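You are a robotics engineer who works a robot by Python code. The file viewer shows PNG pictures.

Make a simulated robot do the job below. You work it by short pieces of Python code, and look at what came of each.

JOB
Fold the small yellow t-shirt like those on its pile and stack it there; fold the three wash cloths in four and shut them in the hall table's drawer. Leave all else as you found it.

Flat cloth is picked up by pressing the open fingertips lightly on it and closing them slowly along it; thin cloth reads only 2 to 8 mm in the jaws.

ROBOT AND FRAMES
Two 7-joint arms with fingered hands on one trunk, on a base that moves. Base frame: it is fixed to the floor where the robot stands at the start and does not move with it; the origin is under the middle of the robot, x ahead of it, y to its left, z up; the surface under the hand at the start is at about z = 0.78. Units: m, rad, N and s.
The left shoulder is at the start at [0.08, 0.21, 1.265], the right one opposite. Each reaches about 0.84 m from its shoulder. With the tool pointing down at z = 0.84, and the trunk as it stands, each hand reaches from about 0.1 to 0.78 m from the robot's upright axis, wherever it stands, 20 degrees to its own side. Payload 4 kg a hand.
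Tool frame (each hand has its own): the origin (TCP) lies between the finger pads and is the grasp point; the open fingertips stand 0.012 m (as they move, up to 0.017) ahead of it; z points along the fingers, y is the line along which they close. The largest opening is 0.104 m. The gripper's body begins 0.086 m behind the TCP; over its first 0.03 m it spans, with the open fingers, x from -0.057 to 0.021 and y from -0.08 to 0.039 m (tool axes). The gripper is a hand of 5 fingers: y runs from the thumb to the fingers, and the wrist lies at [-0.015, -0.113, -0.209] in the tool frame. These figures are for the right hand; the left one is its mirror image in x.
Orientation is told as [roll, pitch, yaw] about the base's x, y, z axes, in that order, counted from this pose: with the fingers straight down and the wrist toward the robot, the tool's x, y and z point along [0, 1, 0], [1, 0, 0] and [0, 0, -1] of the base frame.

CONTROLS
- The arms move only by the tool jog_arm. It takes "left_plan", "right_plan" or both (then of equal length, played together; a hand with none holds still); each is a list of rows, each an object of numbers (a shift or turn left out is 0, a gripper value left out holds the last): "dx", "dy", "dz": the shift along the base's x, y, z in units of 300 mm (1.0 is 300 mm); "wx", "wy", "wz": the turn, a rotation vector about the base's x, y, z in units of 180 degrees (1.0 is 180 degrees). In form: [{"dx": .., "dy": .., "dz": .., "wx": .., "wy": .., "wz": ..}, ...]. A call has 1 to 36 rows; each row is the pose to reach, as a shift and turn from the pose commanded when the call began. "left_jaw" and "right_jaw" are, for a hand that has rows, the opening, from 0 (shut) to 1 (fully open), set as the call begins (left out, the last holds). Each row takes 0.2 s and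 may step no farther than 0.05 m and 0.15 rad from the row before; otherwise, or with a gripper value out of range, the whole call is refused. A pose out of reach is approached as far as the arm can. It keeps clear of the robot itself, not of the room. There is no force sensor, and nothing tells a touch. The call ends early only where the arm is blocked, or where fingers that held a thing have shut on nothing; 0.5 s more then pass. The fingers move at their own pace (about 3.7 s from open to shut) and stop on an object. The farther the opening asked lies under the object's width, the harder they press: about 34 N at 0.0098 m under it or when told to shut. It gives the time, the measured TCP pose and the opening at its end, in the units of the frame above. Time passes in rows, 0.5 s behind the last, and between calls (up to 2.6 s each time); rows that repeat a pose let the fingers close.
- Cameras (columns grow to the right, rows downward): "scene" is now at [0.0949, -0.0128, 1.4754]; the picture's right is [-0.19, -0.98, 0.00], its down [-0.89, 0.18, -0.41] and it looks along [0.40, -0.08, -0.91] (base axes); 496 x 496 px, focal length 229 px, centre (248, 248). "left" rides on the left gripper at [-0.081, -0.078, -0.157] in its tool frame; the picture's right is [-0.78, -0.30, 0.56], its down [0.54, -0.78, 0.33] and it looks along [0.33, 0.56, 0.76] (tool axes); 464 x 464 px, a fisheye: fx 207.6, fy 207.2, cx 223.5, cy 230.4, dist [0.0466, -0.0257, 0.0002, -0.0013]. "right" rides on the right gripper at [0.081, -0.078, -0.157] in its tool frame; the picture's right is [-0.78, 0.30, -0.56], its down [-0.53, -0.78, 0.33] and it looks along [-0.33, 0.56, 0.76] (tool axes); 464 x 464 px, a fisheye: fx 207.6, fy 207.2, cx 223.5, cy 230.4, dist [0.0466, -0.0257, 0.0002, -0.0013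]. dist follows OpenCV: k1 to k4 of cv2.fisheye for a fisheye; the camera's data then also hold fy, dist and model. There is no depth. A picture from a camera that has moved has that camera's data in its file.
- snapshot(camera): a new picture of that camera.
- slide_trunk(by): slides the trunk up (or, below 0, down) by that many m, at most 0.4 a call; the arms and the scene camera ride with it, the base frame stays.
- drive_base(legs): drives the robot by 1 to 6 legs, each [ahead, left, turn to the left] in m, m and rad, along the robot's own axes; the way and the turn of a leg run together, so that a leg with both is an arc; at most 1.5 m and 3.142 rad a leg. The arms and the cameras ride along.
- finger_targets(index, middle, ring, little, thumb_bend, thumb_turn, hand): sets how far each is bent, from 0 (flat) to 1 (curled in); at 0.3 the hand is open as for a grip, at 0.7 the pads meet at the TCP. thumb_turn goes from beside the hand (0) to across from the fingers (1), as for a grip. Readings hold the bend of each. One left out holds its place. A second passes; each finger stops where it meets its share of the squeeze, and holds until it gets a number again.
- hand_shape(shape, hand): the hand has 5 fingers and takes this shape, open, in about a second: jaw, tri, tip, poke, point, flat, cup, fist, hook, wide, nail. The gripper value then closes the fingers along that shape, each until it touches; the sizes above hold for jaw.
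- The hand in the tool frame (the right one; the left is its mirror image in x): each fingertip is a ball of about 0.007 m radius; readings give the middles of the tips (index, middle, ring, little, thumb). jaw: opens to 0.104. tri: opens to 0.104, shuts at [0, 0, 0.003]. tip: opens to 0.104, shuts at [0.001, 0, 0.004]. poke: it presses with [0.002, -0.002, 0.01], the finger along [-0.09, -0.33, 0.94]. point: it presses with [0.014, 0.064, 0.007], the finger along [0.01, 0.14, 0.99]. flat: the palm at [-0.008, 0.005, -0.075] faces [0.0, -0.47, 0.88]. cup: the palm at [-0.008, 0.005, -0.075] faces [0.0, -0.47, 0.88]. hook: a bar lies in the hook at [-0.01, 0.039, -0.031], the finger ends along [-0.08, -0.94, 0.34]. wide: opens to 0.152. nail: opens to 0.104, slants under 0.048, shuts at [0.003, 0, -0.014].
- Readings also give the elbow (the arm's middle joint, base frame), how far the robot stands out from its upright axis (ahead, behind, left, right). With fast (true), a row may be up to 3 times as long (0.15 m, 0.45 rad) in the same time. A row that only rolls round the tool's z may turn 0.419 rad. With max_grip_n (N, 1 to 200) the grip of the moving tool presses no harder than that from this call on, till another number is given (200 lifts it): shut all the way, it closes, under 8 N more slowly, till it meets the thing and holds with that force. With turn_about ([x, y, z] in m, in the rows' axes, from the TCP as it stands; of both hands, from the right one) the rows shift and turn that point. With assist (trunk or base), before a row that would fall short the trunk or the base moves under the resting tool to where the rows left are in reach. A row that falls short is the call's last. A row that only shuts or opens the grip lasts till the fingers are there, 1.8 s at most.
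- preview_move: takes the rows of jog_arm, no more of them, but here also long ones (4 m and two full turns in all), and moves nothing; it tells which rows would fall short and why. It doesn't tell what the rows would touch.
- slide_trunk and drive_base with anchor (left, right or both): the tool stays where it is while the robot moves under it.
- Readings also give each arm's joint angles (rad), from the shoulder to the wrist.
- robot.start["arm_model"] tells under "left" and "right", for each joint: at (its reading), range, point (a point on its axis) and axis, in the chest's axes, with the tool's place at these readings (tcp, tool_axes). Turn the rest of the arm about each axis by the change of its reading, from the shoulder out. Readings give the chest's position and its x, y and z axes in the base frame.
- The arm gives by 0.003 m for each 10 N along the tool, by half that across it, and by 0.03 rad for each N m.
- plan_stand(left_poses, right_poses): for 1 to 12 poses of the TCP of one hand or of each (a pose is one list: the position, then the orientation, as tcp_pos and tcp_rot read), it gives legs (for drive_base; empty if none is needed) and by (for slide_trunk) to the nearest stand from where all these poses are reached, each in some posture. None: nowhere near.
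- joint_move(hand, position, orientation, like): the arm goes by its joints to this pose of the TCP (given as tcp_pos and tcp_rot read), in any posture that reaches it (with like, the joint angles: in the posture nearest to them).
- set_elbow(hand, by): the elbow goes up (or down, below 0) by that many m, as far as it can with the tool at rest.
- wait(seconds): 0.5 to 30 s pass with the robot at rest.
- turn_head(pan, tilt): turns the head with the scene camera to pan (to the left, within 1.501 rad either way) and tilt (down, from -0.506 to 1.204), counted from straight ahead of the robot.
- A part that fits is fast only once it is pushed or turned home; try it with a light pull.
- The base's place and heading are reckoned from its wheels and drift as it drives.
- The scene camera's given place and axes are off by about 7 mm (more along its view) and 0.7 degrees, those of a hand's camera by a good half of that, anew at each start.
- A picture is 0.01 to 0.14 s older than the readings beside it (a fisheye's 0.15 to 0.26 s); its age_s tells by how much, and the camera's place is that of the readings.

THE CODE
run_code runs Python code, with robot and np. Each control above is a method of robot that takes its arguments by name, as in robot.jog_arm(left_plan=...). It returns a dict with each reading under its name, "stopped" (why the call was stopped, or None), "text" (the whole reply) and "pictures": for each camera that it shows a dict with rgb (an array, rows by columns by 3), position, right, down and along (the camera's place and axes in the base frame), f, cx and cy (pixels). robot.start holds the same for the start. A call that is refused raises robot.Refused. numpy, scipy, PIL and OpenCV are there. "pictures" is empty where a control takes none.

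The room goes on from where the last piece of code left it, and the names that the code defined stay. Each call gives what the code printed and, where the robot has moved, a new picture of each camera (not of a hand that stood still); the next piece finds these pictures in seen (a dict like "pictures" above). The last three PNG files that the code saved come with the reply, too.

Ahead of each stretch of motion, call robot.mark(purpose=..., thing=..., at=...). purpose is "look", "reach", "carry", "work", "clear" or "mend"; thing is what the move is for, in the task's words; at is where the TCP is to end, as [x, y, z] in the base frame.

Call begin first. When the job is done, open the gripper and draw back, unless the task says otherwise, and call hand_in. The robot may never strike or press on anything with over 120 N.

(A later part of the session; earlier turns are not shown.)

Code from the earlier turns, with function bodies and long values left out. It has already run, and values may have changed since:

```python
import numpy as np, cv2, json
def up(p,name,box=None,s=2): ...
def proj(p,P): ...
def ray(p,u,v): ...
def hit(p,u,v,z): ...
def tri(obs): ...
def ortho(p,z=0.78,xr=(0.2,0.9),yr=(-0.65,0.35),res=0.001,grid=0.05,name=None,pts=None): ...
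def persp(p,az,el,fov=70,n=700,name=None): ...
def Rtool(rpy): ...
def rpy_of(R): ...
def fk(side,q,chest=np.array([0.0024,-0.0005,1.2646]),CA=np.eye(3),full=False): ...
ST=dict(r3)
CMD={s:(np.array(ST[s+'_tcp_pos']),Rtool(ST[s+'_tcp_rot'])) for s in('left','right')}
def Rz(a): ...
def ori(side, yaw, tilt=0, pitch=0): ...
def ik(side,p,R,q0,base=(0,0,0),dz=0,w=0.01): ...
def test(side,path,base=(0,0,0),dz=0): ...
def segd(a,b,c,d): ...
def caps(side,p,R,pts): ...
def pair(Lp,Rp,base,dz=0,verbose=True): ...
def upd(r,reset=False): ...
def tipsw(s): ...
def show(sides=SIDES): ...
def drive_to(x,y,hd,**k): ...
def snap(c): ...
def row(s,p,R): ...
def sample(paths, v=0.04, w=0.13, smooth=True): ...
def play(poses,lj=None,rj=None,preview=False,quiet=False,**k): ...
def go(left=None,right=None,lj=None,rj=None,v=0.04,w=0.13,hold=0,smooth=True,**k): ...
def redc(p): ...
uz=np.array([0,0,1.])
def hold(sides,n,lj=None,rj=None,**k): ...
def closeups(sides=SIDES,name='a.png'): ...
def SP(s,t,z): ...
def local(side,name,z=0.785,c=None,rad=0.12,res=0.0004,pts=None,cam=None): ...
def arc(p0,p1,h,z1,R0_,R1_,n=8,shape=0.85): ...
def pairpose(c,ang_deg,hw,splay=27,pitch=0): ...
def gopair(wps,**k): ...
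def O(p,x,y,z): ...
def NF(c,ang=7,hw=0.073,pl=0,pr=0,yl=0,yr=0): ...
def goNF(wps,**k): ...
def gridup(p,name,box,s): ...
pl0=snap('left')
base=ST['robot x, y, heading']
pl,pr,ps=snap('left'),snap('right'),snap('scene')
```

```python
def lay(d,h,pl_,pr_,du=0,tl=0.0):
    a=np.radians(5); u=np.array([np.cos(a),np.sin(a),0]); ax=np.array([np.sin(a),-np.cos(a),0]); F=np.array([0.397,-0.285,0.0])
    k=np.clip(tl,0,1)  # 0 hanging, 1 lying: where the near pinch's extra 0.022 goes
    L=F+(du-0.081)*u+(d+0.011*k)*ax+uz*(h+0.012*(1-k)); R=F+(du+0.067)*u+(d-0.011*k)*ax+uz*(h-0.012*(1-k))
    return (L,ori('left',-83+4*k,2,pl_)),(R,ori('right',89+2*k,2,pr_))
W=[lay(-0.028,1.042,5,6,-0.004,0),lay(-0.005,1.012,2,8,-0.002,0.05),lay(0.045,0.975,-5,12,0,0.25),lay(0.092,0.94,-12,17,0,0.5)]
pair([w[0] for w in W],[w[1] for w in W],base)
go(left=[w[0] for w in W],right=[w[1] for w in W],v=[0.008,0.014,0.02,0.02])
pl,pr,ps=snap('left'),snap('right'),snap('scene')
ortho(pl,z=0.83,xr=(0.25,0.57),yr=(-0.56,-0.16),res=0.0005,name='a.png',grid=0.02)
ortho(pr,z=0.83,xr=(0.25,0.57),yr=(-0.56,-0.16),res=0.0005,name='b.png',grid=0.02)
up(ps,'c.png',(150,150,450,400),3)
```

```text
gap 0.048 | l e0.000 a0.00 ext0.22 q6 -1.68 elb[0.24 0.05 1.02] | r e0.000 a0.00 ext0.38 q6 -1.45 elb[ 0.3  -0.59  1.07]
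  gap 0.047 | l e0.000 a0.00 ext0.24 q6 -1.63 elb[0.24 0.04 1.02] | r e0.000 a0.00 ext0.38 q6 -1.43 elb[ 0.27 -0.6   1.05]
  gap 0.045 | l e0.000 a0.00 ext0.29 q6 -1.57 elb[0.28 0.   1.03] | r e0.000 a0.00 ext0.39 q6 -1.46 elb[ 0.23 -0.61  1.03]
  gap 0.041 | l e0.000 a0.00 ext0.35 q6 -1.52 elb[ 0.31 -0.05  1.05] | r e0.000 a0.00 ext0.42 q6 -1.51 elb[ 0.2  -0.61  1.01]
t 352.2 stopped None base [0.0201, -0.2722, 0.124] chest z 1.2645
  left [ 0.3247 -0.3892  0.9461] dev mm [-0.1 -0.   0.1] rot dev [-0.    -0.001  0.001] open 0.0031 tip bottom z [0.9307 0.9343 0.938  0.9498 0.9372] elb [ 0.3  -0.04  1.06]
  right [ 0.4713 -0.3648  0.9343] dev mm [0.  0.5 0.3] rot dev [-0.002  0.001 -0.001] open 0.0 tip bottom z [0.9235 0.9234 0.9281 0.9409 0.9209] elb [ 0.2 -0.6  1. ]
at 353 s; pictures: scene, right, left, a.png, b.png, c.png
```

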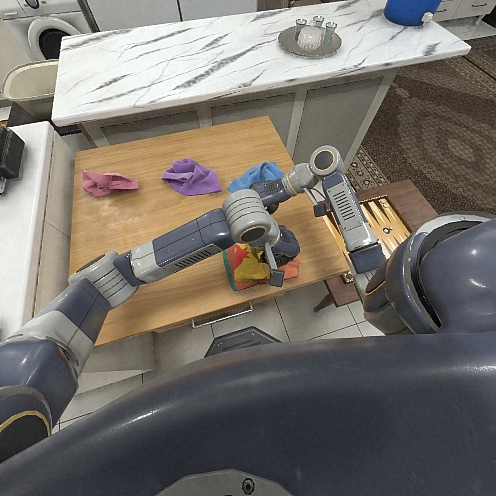

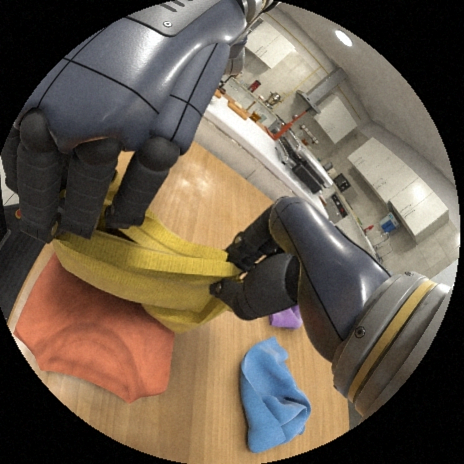

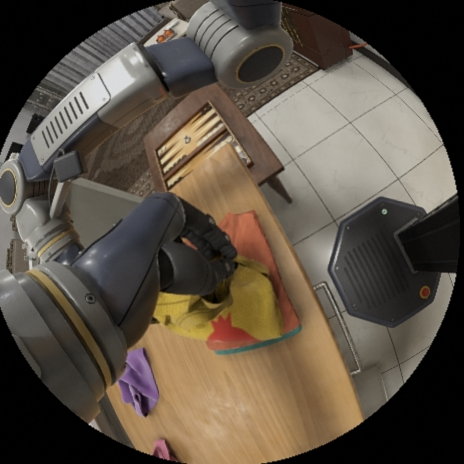

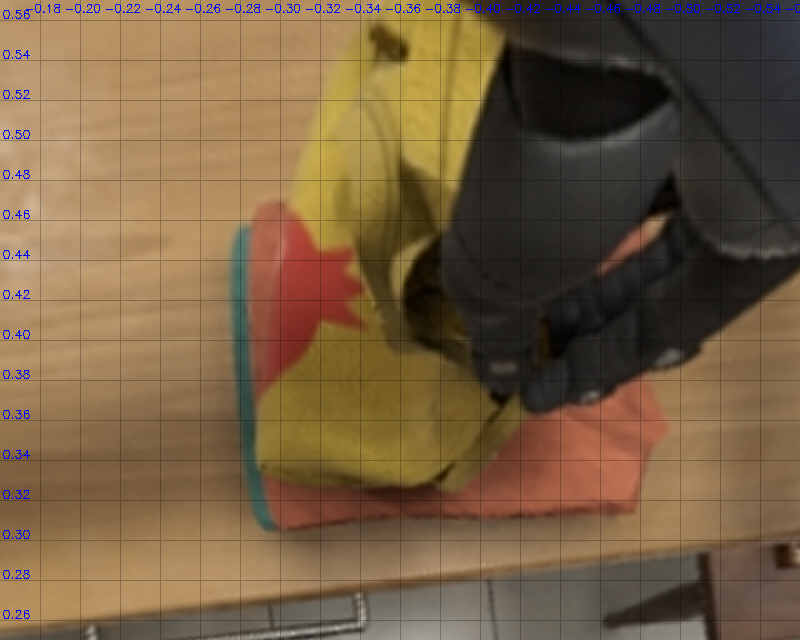

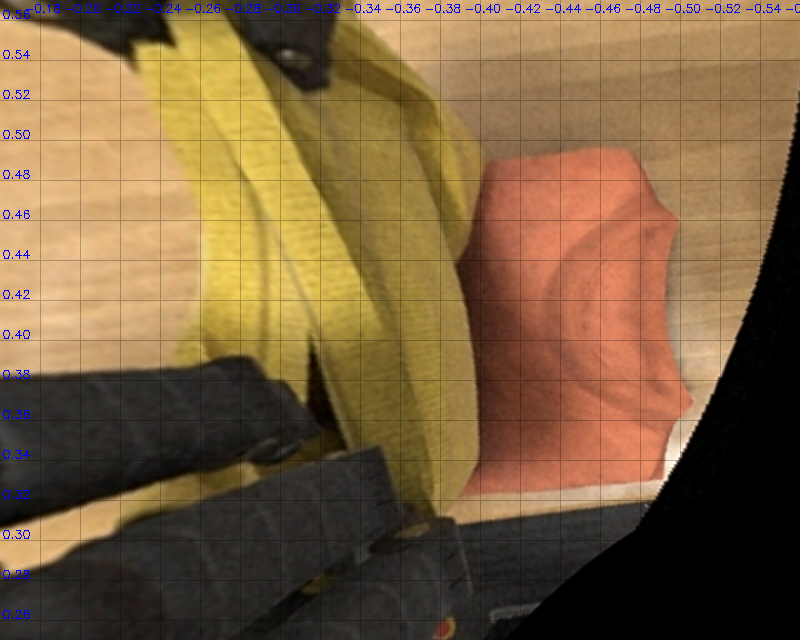

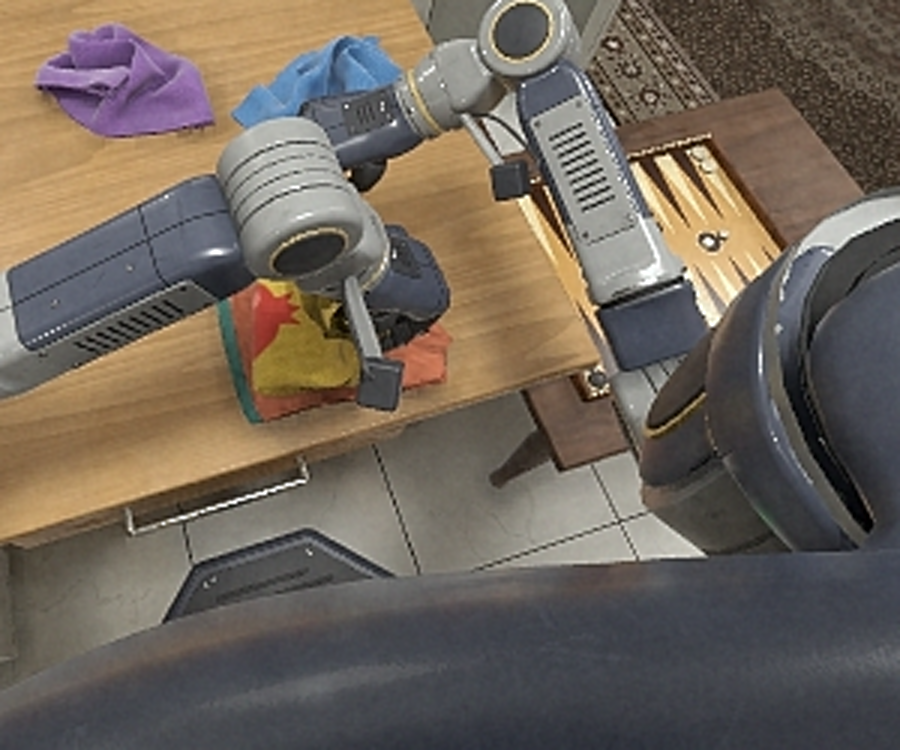

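```python
def lay2(d,h,pl_,pr_,du,tl,fy):
    l,r=lay(d,h,pl_,pr_,du,tl); return l,(r[0]+np.array([0,fy,0]),r[1])
W=[lay2(0.03,1.005,-3,10,-0.012,0.1,0.005),lay2(-0.028,1.045,5,6,-0.029,0,0.022),lay2(-0.022,1.032,4,7,-0.029,0,0.022),lay2(-0.002,1.012,2,8,-0.027,0.05,0.02),lay2(0.048,0.975,-5,12,-0.02,0.25,0.014),lay2(0.098,0.94,-12,17,-0.013,0.5,0.008)]
go(left=[w[0] for w in W],right=[w[1] for w in W],v=[0.03,0.02,0.005,0.012,0.02,0.02])
pl,pr,ps=snap('left'),snap('right'),snap('scene')
ortho(pl,z=0.83,xr=(0.25,0.57),yr=(-0.56,-0.16),res=0.0005,name='a.png',grid=0.02)
ortho(pr,z=0.83,xr=(0.25,0.57),yr=(-0.56,-0.16),res=0.0005,name='b.png',grid=0.02)
up(ps,'c.png',(150,150,450,400),3)
```

```text
t 360.3 stopped None base [0.0201, -0.2722, 0.124] chest z 1.2648
  left [ 0.3118 -0.3965  0.9458] dev mm [-0.6 -0.2 -0.2] rot dev [ 0.002 -0.001 -0.001] open 0.0031 tip bottom z [0.9304 0.934  0.9377 0.9495 0.9369] elb [ 0.29 -0.05  1.06]
  right [ 0.4588 -0.3645  0.9344] dev mm [-0.1 -0.1  0.4] rot dev [-0.004 -0.001 -0.002] open 0.0 tip bottom z [0.9236 0.9235 0.9283 0.9411 0.921 ] elb [ 0.19 -0.59  1.  ]
at 361 s; pictures: scene, right, left, a.png, b.png, c.png
```

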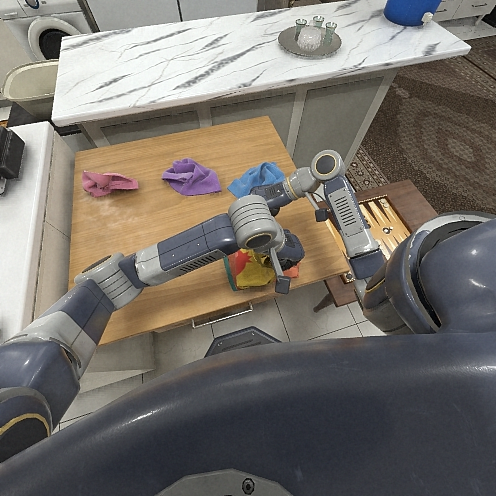

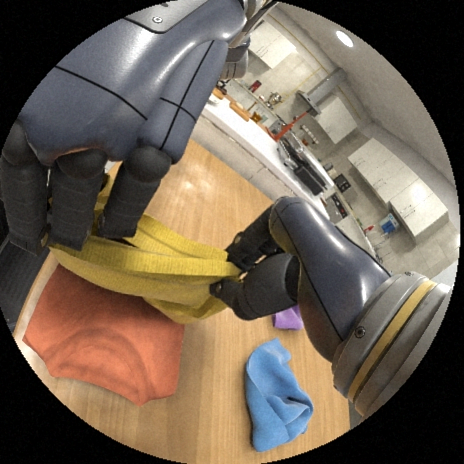

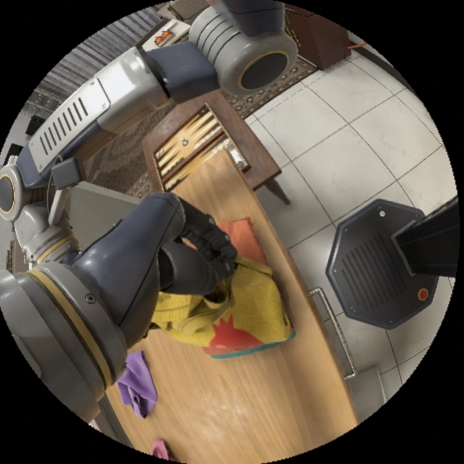

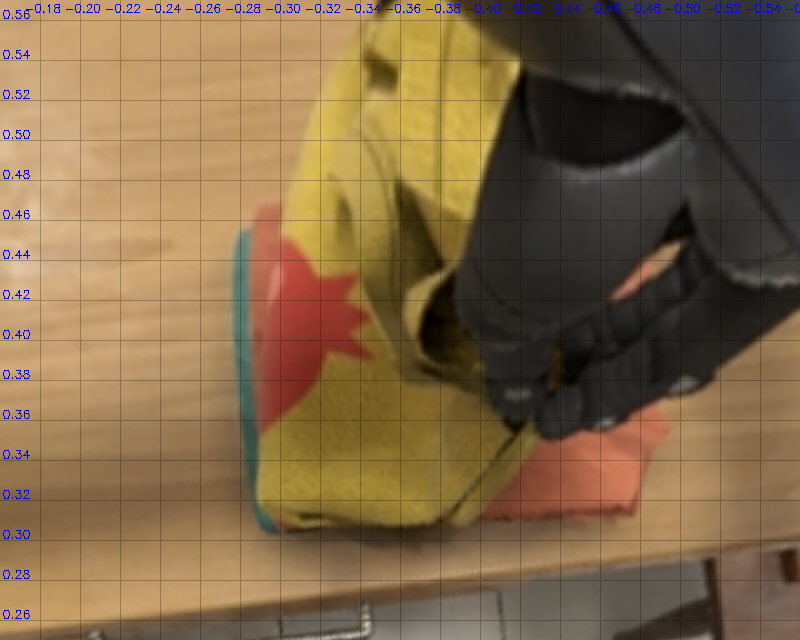

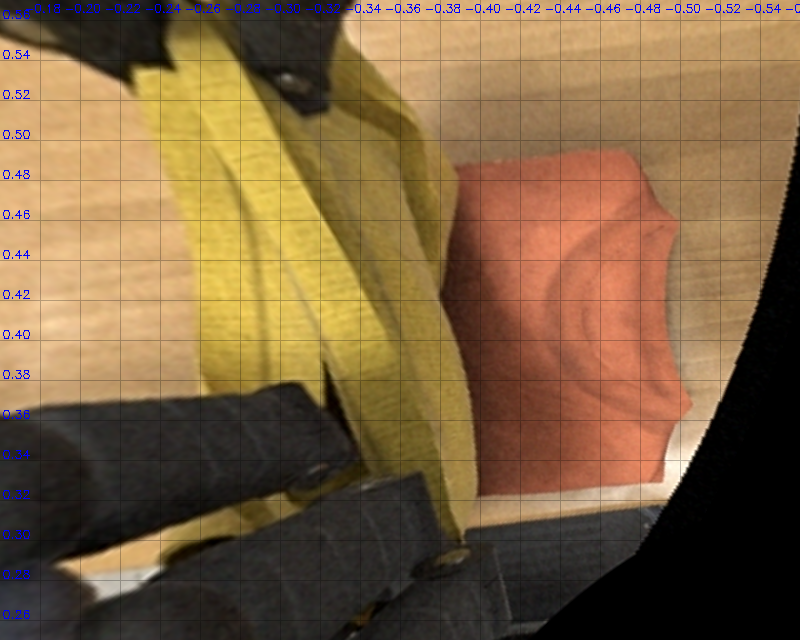

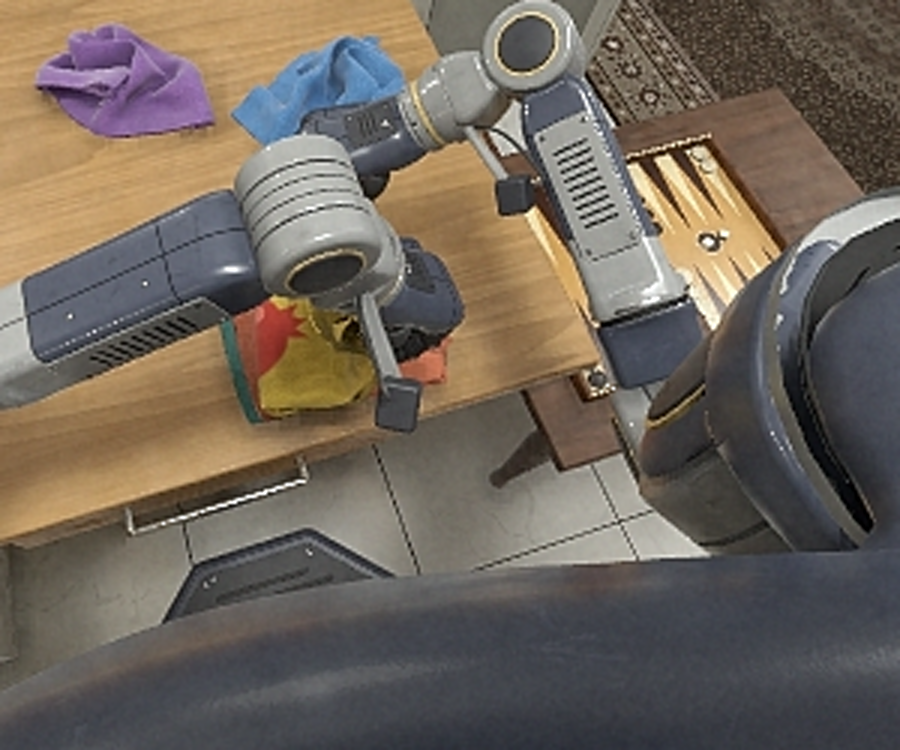

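```python
W=[lay2(0.14,0.90,-18,21,-0.008,0.8,0.004),lay2(0.176,0.862,-24,25,-0.004,1,0.0)]
go(left=[w[0] for w in W],right=[w[1] for w in W],v=0.018)
pl,pr,ps=snap('left'),snap('right'),snap('scene')
ortho(pl,z=0.835,xr=(0.25,0.57),yr=(-0.56,-0.16),res=0.0005,name='a.png',grid=0.02)
ortho(pr,z=0.835,xr=(0.25,0.57),yr=(-0.56,-0.16),res=0.0005,name='b.png',grid=0.02)
up(ps,'c.png',(150,150,450,400),3)
```

```text
t 362.8 stopped None base [0.0201, -0.2722, 0.124] chest z 1.2644
  left [ 0.3283 -0.4789  0.8623] dev mm [-0.3 -0.2  0.3] rot dev [-0.002  0.001  0.003] open 0.0031 tip bottom z [0.8444 0.848  0.8525 0.863  0.8531] elb [ 0.29 -0.16  1.09]
  right [ 0.4737 -0.4433  0.862 ] dev mm [-0.4  0.6  0. ] rot dev [-0.001 -0.001 -0.005] open 0.0 tip bottom z [0.8518 0.8516 0.856  0.8684 0.847 ] elb [ 0.18 -0.6   1.  ]
at 364 s; pictures: scene, right, left, a.png, b.png, c.png
```

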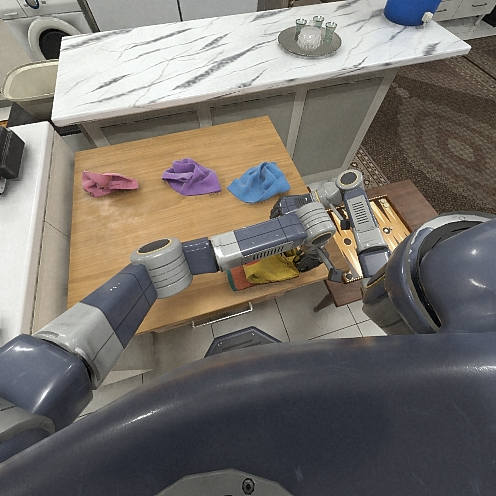

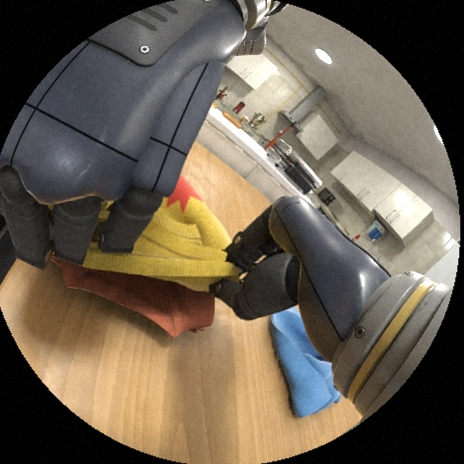

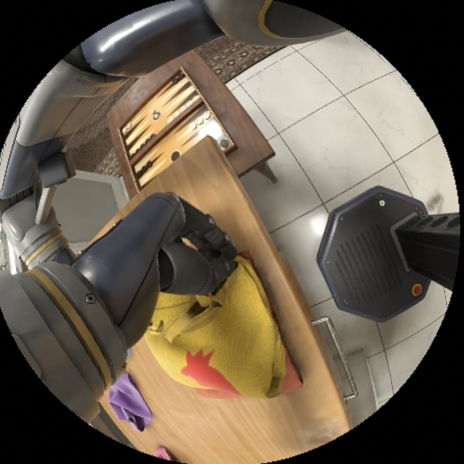

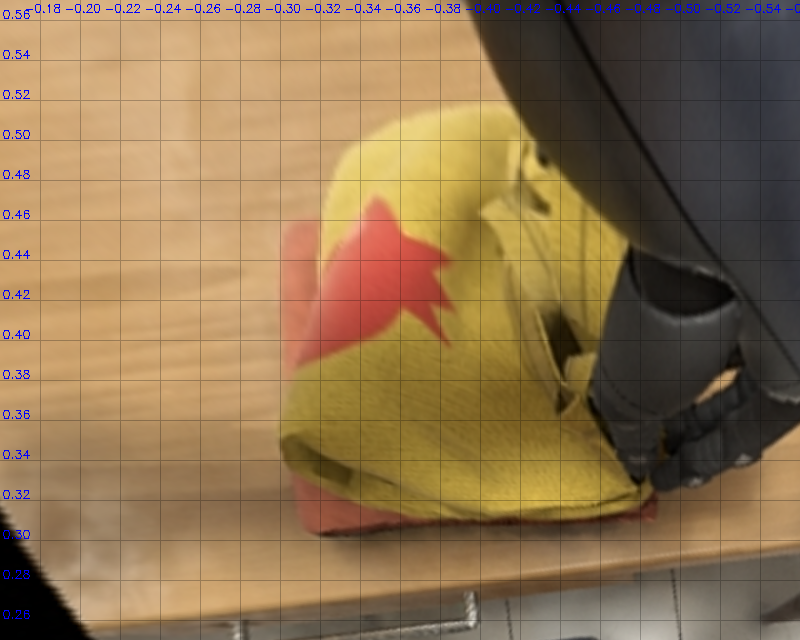

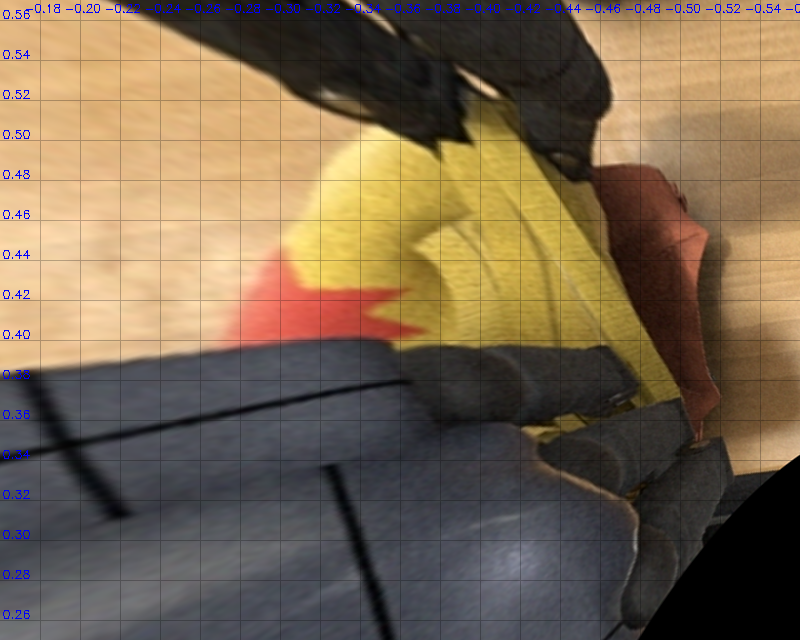

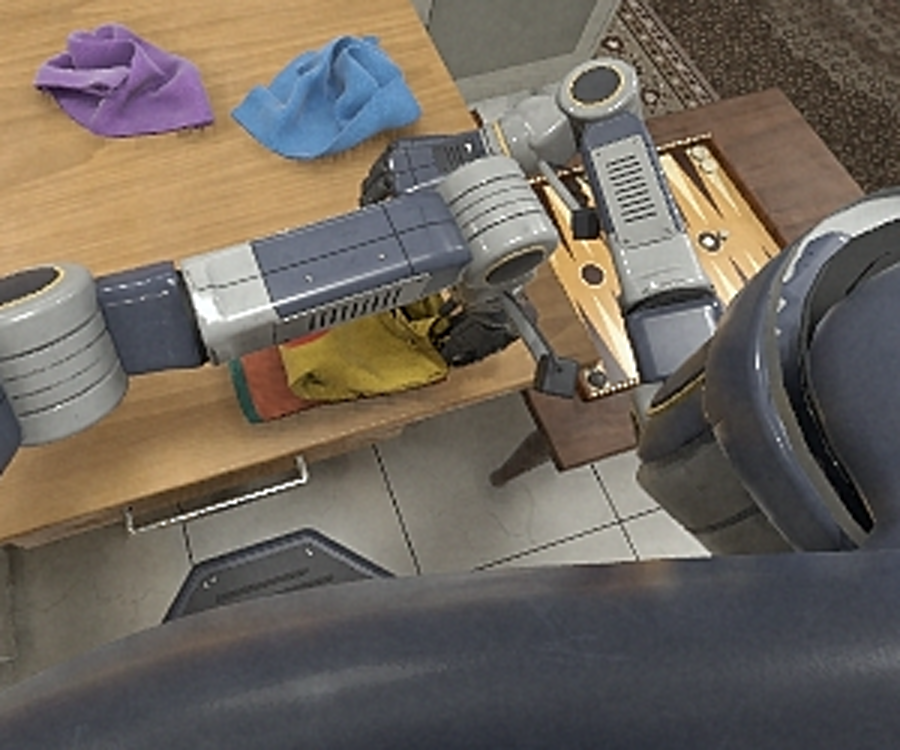

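```python
gridup(pl,'a.png',(130,230,320,410),5); gridup(ps,'b.png',(220,230,330,300),9); gridup(pr,'c.png',(40,160,260,350),4)
```

```text
at 364 s; pictures: a.png, b.png, c.png
```

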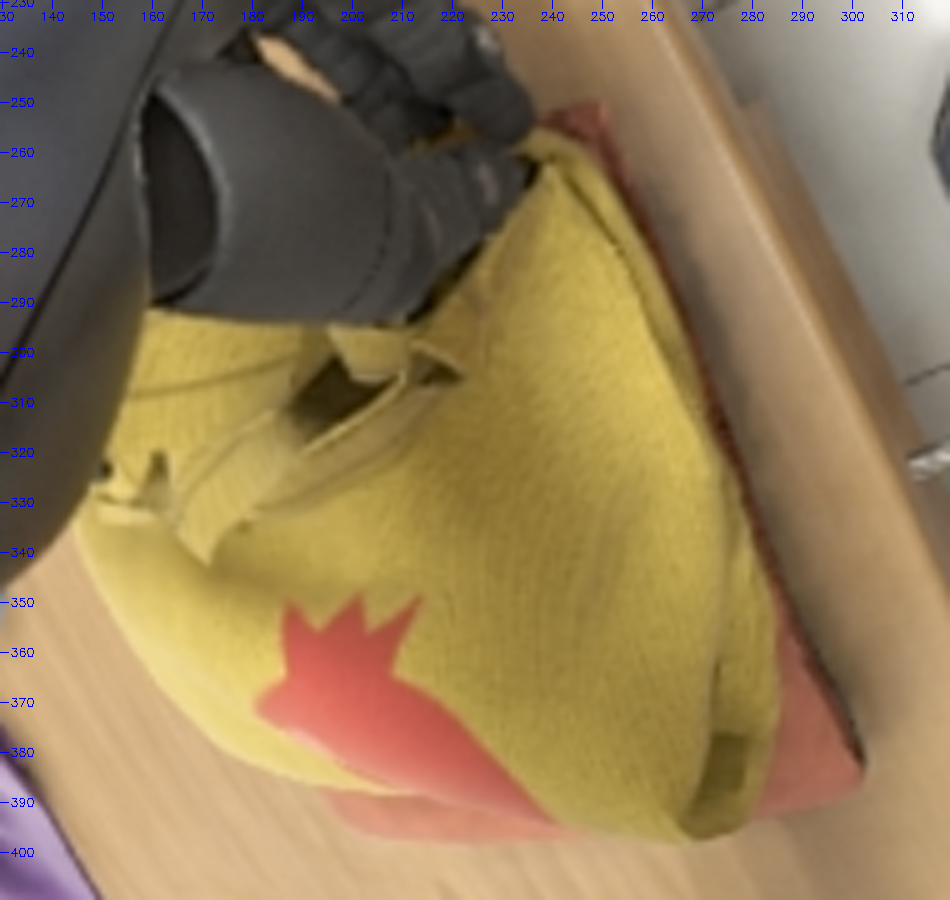

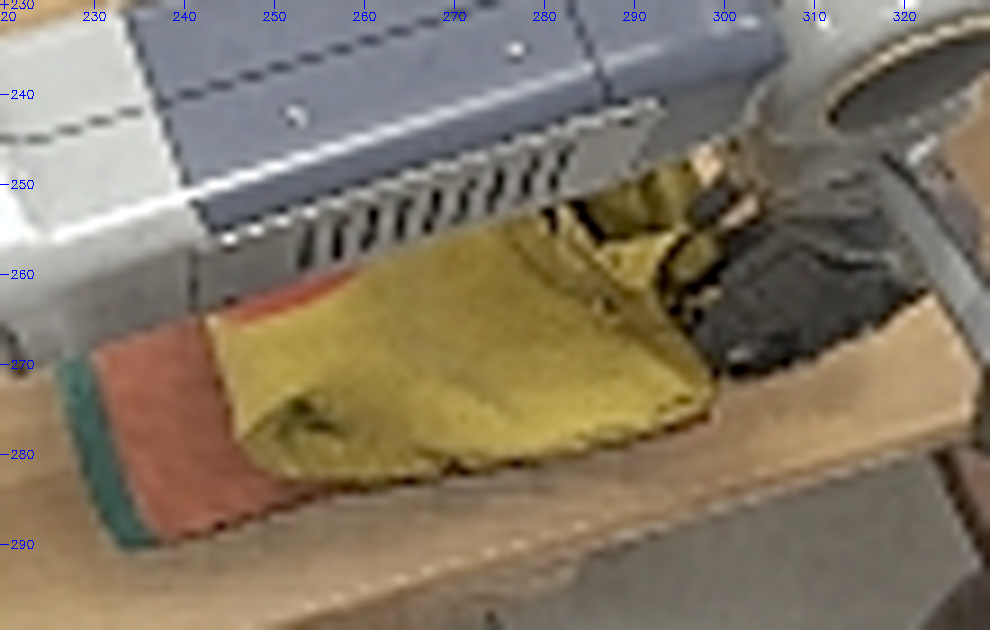

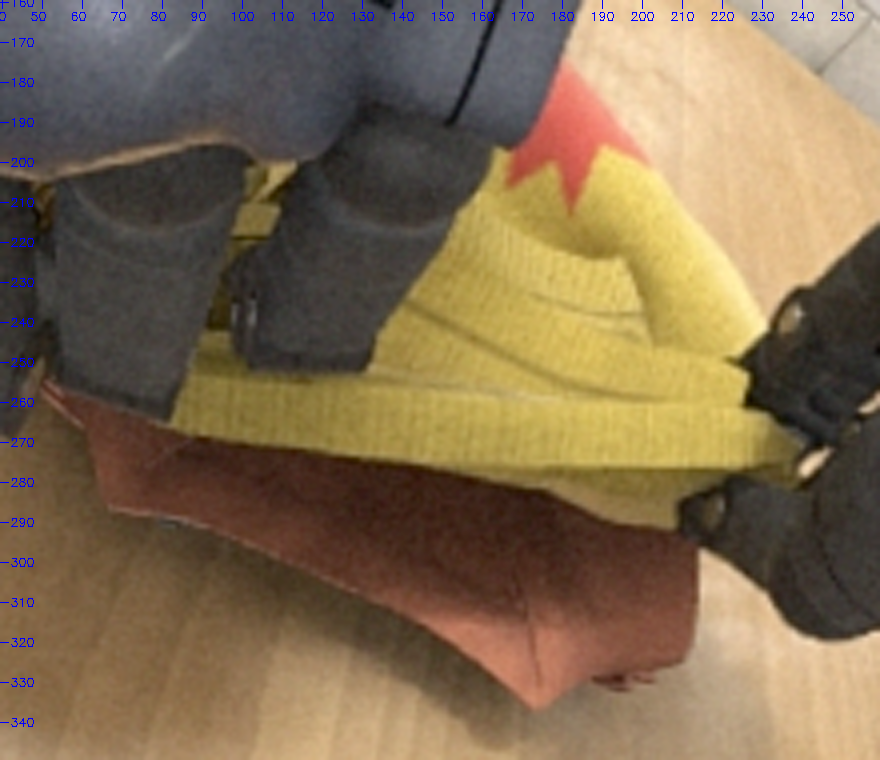

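```python
X,e=tri([(pl,267,396),(ps,246,278)]); print(X.round(3),e)
robot.mark(purpose='mend',thing='small yellow t-shirt',at=[0.325,-0.45,0.858])
W=[lay2(0.125,0.935,-14,18,-0.008,0.6,0.004),lay2(0.045,1.005,-3,10,-0.016,0.2,0.012),lay2(-0.032,1.046,5,6,-0.030,0,0.028),lay2(-0.027,1.032,4,7,-0.030,0,0.028),lay2(-0.007,1.012,2,8,-0.028,0.05,0.026),lay2(0.04,0.972,-5,12,-0.021,0.25,0.02),lay2(0.085,0.932,-12,17,-0.015,0.5,0.014),lay2(0.12,0.893,-18,21,-0.009,0.8,0.008),lay2(0.145,0.86,-24,25,-0.006,1,0.004)]
go(left=[w[0] for w in W],right=[w[1] for w in W],v=[0.03,0.03,0.02,0.004,0.012,0.02,0.02,0.02,0.015])
pl,pr,ps=snap('left'),snap('right'),snap('scene')
ortho(pl,z=0.835,xr=(0.25,0.57),yr=(-0.56,-0.16),res=0.0005,name='a.png',grid=0.02)
gridup(pr,'b.png',(20,120,260,360),4)
up(ps,'c.png',(150,150,450,400),3)
```

```text
[ 0.341 -0.317  0.85 ] [0.0024, 0.0024]
t 370.6 stopped None base [0.0201, -0.2722, 0.124] chest z 1.2648
  left [ 0.3234 -0.4481  0.8597] dev mm [-0.5 -0.1 -0.3] rot dev [0. 0. 0.] open 0.0029 tip bottom z [0.8418 0.8454 0.8499 0.8604 0.8505] elb [ 0.29 -0.13  1.07]
  right [ 0.469  -0.4088  0.8601] dev mm [-0.4  0.4  0.1] rot dev [-0.     0.001 -0.005] open 0.0 tip bottom z [0.8499 0.8497 0.854  0.8664 0.845 ] elb [ 0.18 -0.59  0.99]
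at 371 s; pictures: scene, right, left, a.png, b.png, c.png
```

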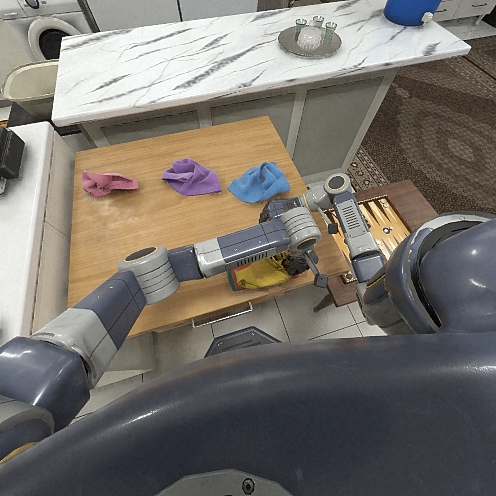

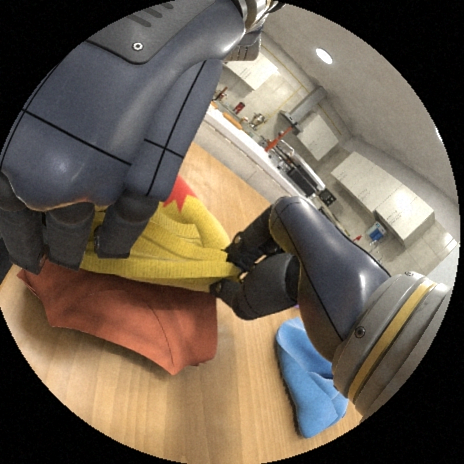

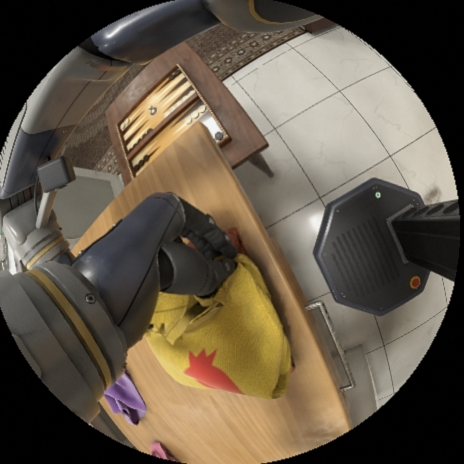

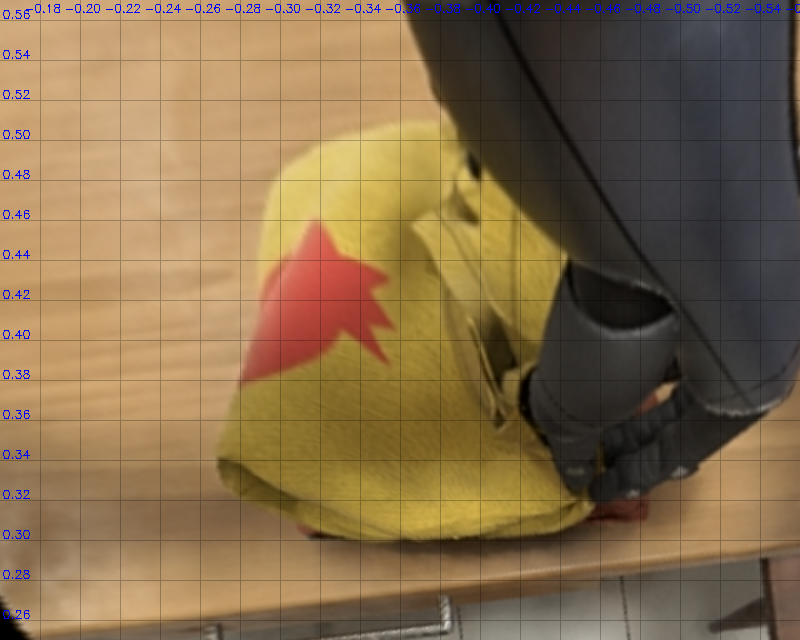

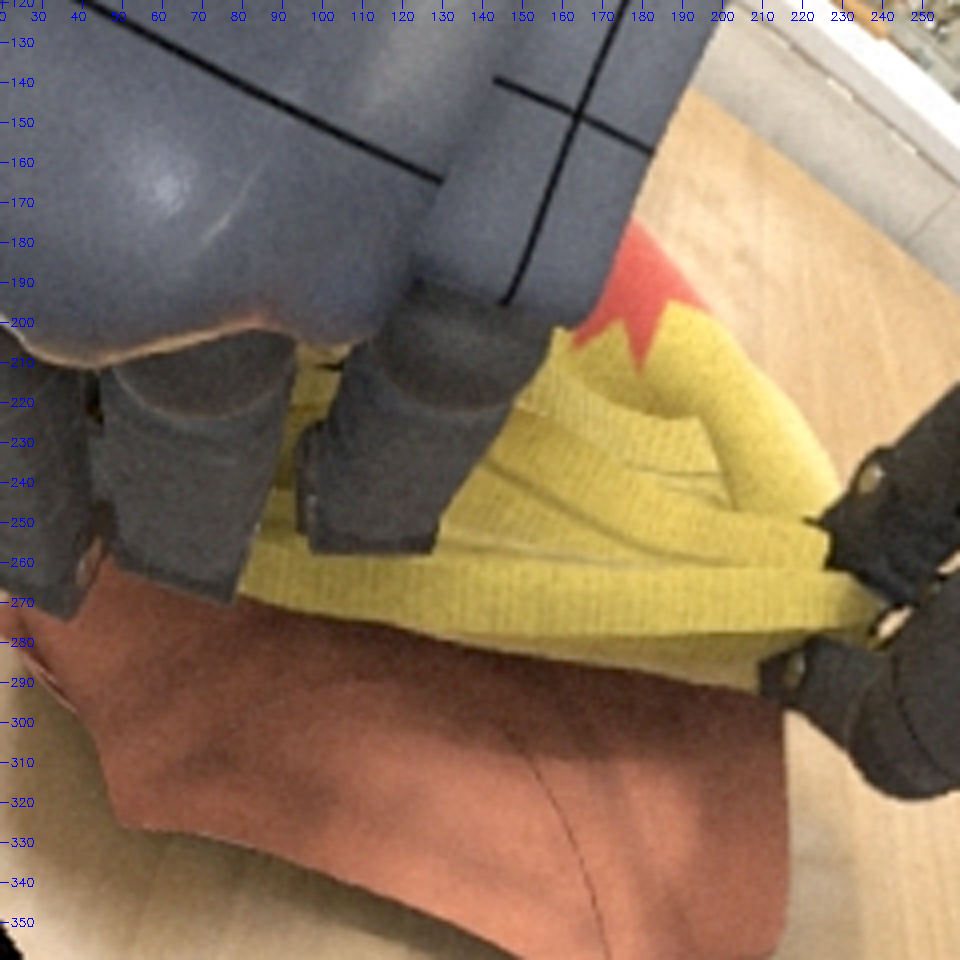

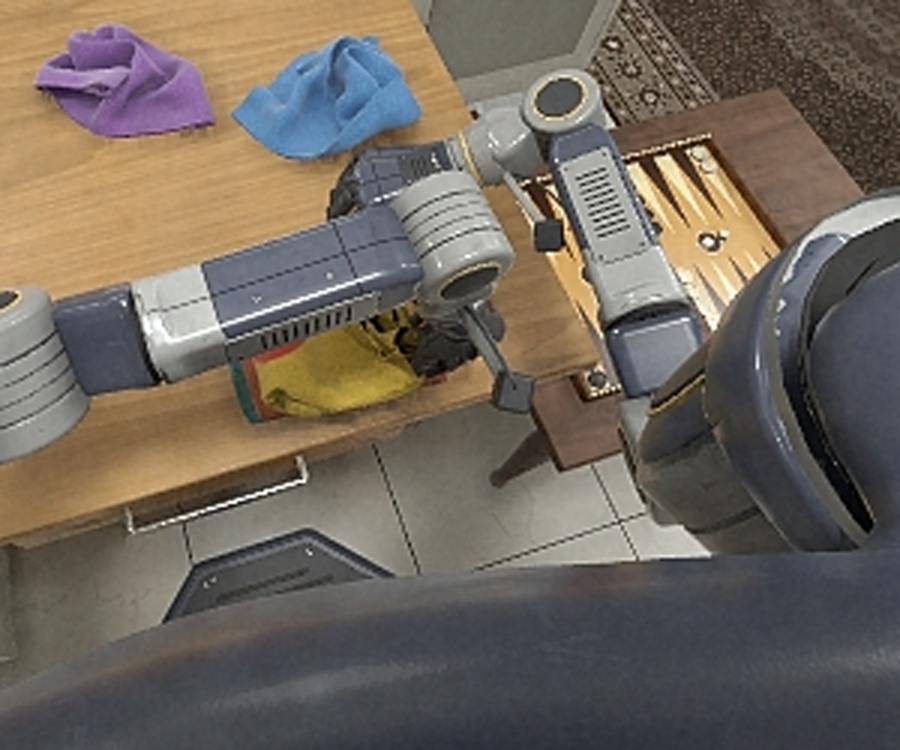

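```python
robot.mark(purpose='clear',thing='small yellow t-shirt',at=[0.335,-0.5,0.93])
(L0,RL),(R0_,RR)=CMD['left'],CMD['right']
ax=np.array([np.sin(np.radians(5)),-np.cos(np.radians(5)),0])
go(left=[(L0+0.006*ax+0.001*uz,RL),(L0+0.014*ax+0.002*uz,RL)],right=[(R0_+0.006*ax+0.001*uz,RR),(R0_+0.016*ax+0.002*uz,RR)],lj=0.3,rj=0.3,v=0.003,quiet=True)
go(left=[(L0+0.045*ax+0.008*uz,RL),(L0+0.06*ax+0.03*uz,RL),(L0+0.05*ax+0.09*uz,ori('left',-75,2,-10))],right=[(R0_+0.055*ax+0.006*uz,RR),(R0_+0.075*ax+0.03*uz,RR),(R0_+0.07*ax+0.09*uz+np.array([0.02,0,0]),ori('right',85,2,10))],v=[0.012,0.015,0.03])
pl,pr,ps=snap('left'),snap('right'),snap('scene')
ortho(pl,z=0.84,xr=(0.25,0.57),yr=(-0.6,-0.2),res=0.0005,name='a.png',grid=0.02)
ortho(pr,z=0.84,xr=(0.25,0.57),yr=(-0.6,-0.2),res=0.0005,name='b.png',grid=0.02)
up(ps,'c.png',(150,150,450,400),3)
```

```text
t 376.4 stopped None base [0.0201, -0.2722, 0.124] chest z 1.2645
  left [ 0.3276 -0.4976  0.9508] dev mm [-0.7  0.2  0.8] rot dev [ 0.001  0.003 -0.001] open 0.0324 tip bottom z [0.9357 0.9363 0.94   0.9527 0.9446] elb [ 0.3  -0.14  1.09]
  right [ 0.4952 -0.4775  0.95  ] dev mm [-0.3  1.4  0. ] rot dev [ 0.006  0.002 -0.   ] open 0.0314 tip bottom z [0.9434 0.9434 0.9478 0.9611 0.9357] elb [ 0.21 -0.64  1.03]
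at 376 s; pictures: scene, right, left, a.png, b.png, c.png
```

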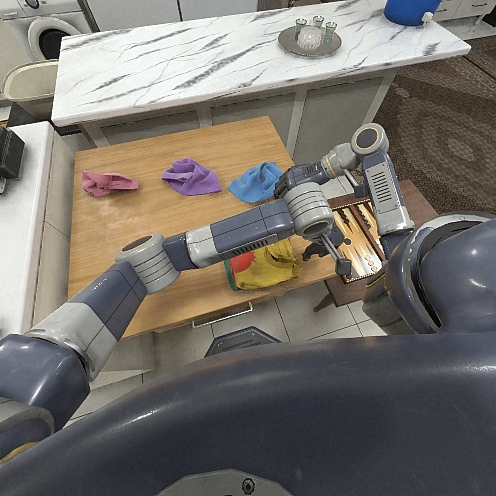

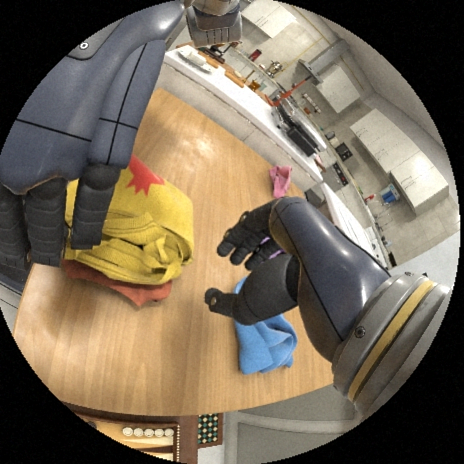

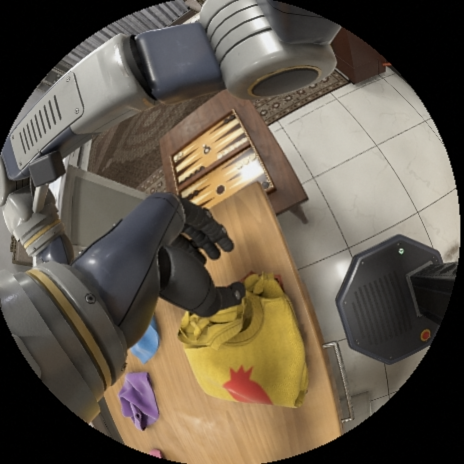

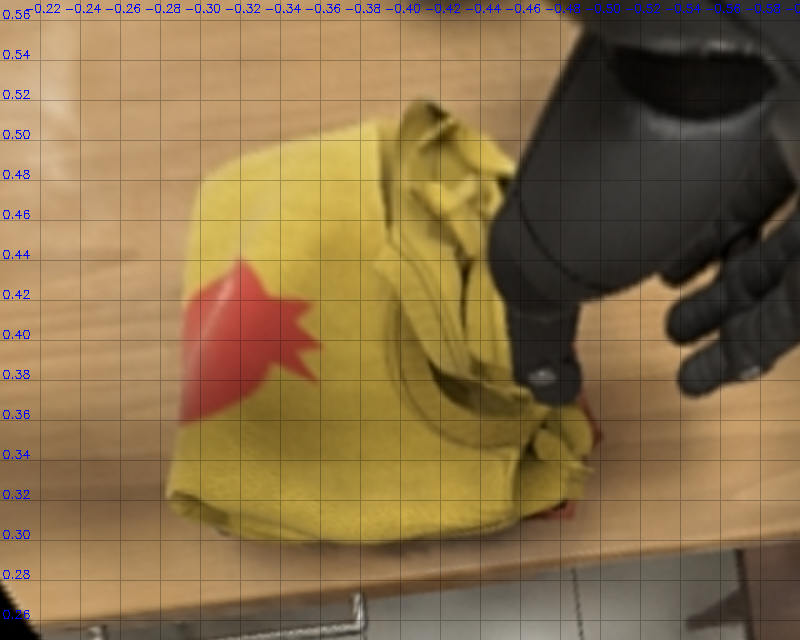

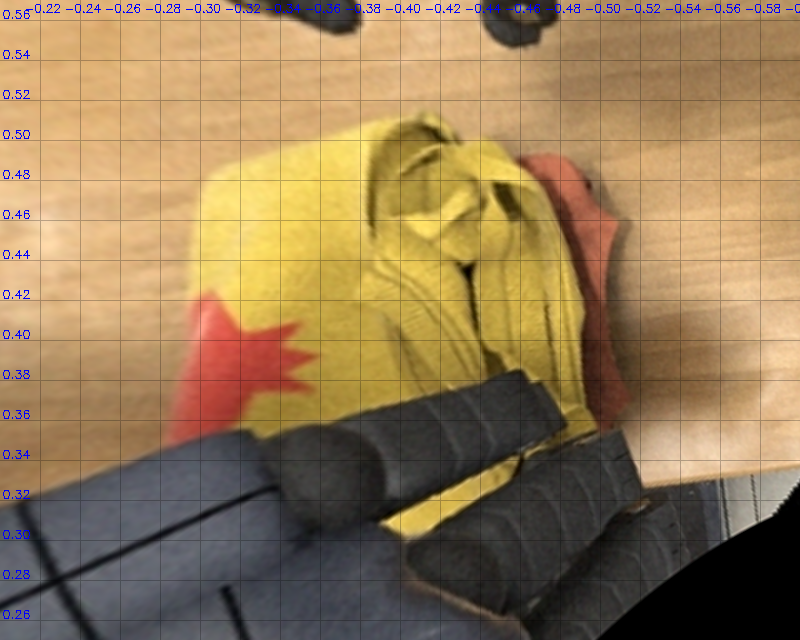

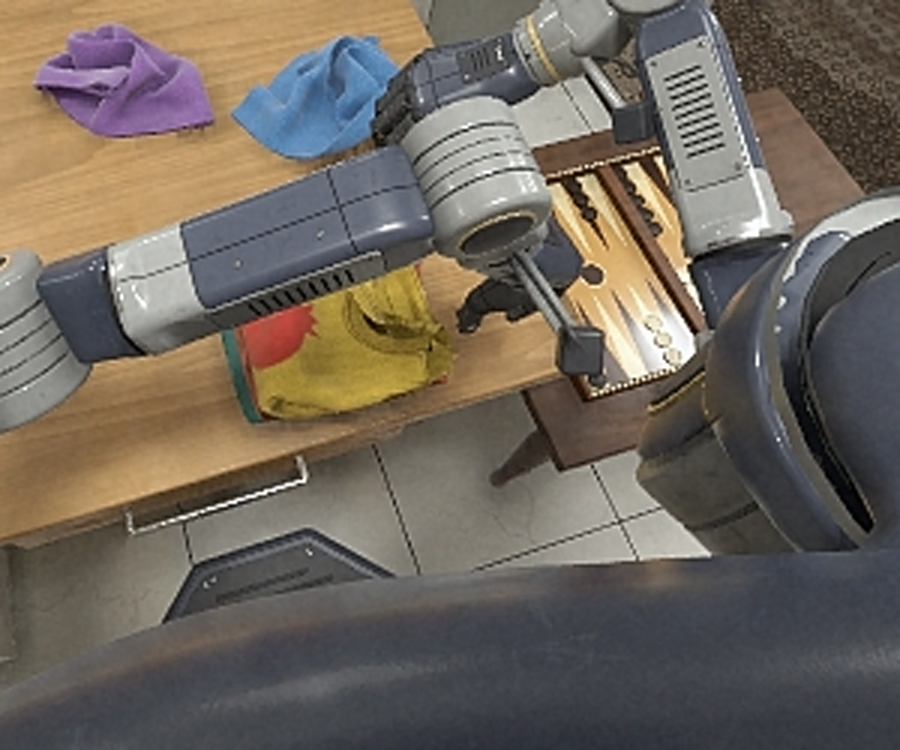

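```python
gridup(pl,'a.png',(165,260,315,415),6); gridup(pr,'b.png',(60,150,210,310),6)
```

```text
at 376 s; pictures: a.png, b.png
```

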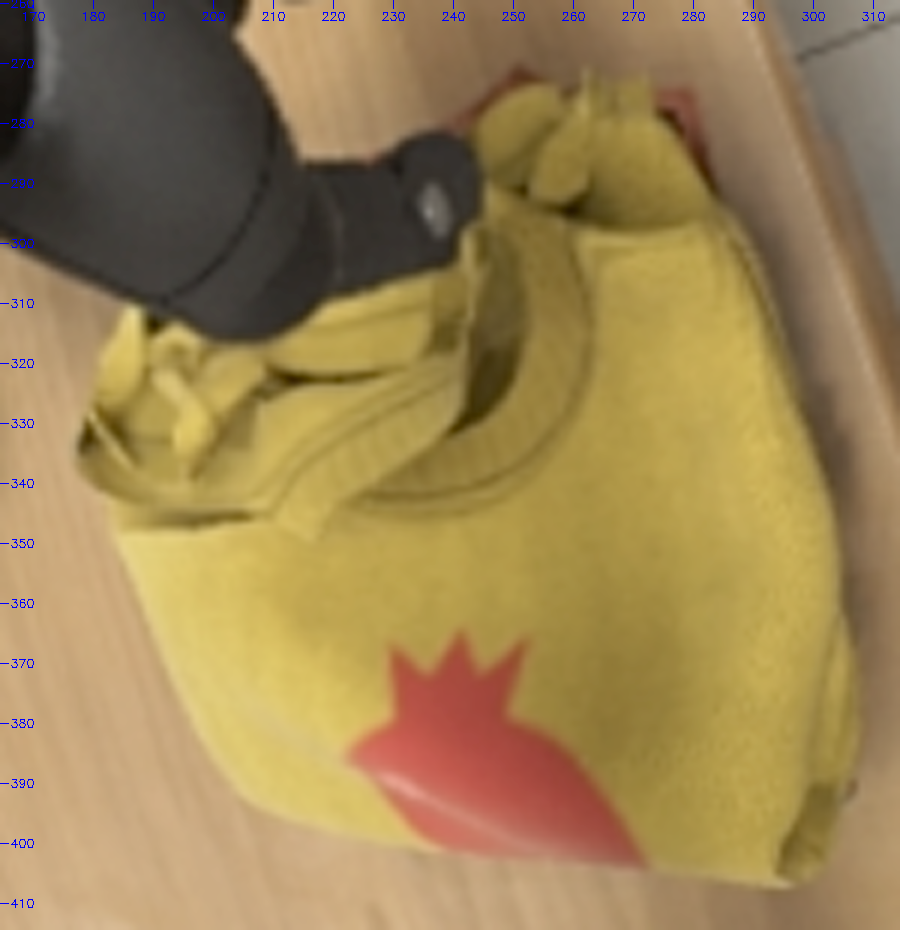

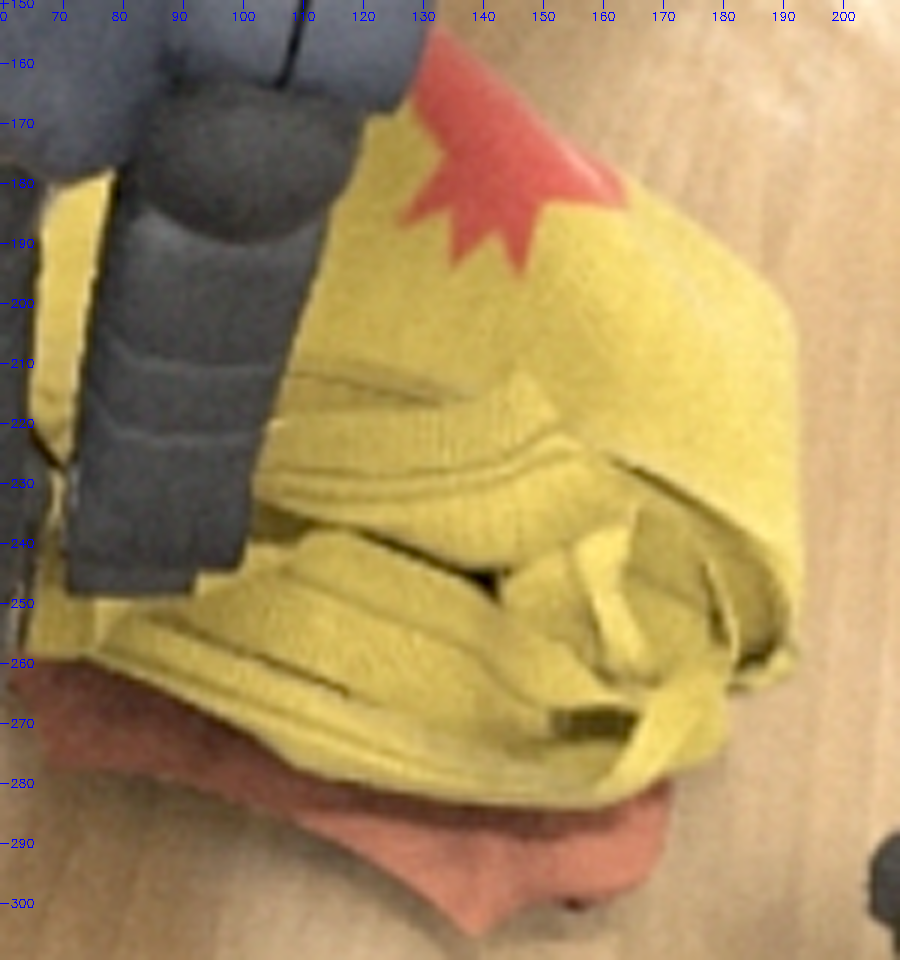

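```python
for n,a,b in (('neck tip',(217,349),(146,211)),('rib end',(209,345),(153,222)),('crown r',(230,367),(146,196)),('crown m',(241,365),(135,194)),('crown l',(252,366),(126,187)),('fruit',(222,385),(164,184)),('dark',(213,323),(141,246)),('lip',(196,339),(165,236)),('lip2',(179,328),(177,243)),('sh',(185,346),(183,237)),('corner',(203,391),(190,199))):
    X,e=tri([(pl,*a),(pr,*b)]); print(n,X.round(3),e)
```

```text
neck tip [ 0.418 -0.395  0.864] [0.0003, 0.0003]
rib end [ 0.434 -0.401  0.859] [0.001, 0.001]
crown r [ 0.409 -0.363  0.853] [0.0005, 0.0005]
crown m [ 0.393 -0.364  0.846] [0.001, 0.001]
crown l [ 0.376 -0.361  0.846] [0.0006, 0.0006]
fruit [ 0.422 -0.335  0.866] [0.0009, 0.0009]
dark [ 0.436 -0.432  0.838] [0.0001, 0.0001]
lip [ 0.458 -0.412  0.859] [0.0012, 0.0012]
lip2 [ 0.466 -0.434  0.886] [0.0012, 0.0012]
sh [ 0.482 -0.4    0.862] [0.0011, 0.0011]
corner [ 0.477 -0.31   0.848] [0.0005, 0.0005]
at 376 s; pictures: none, as the robot has not moved
```

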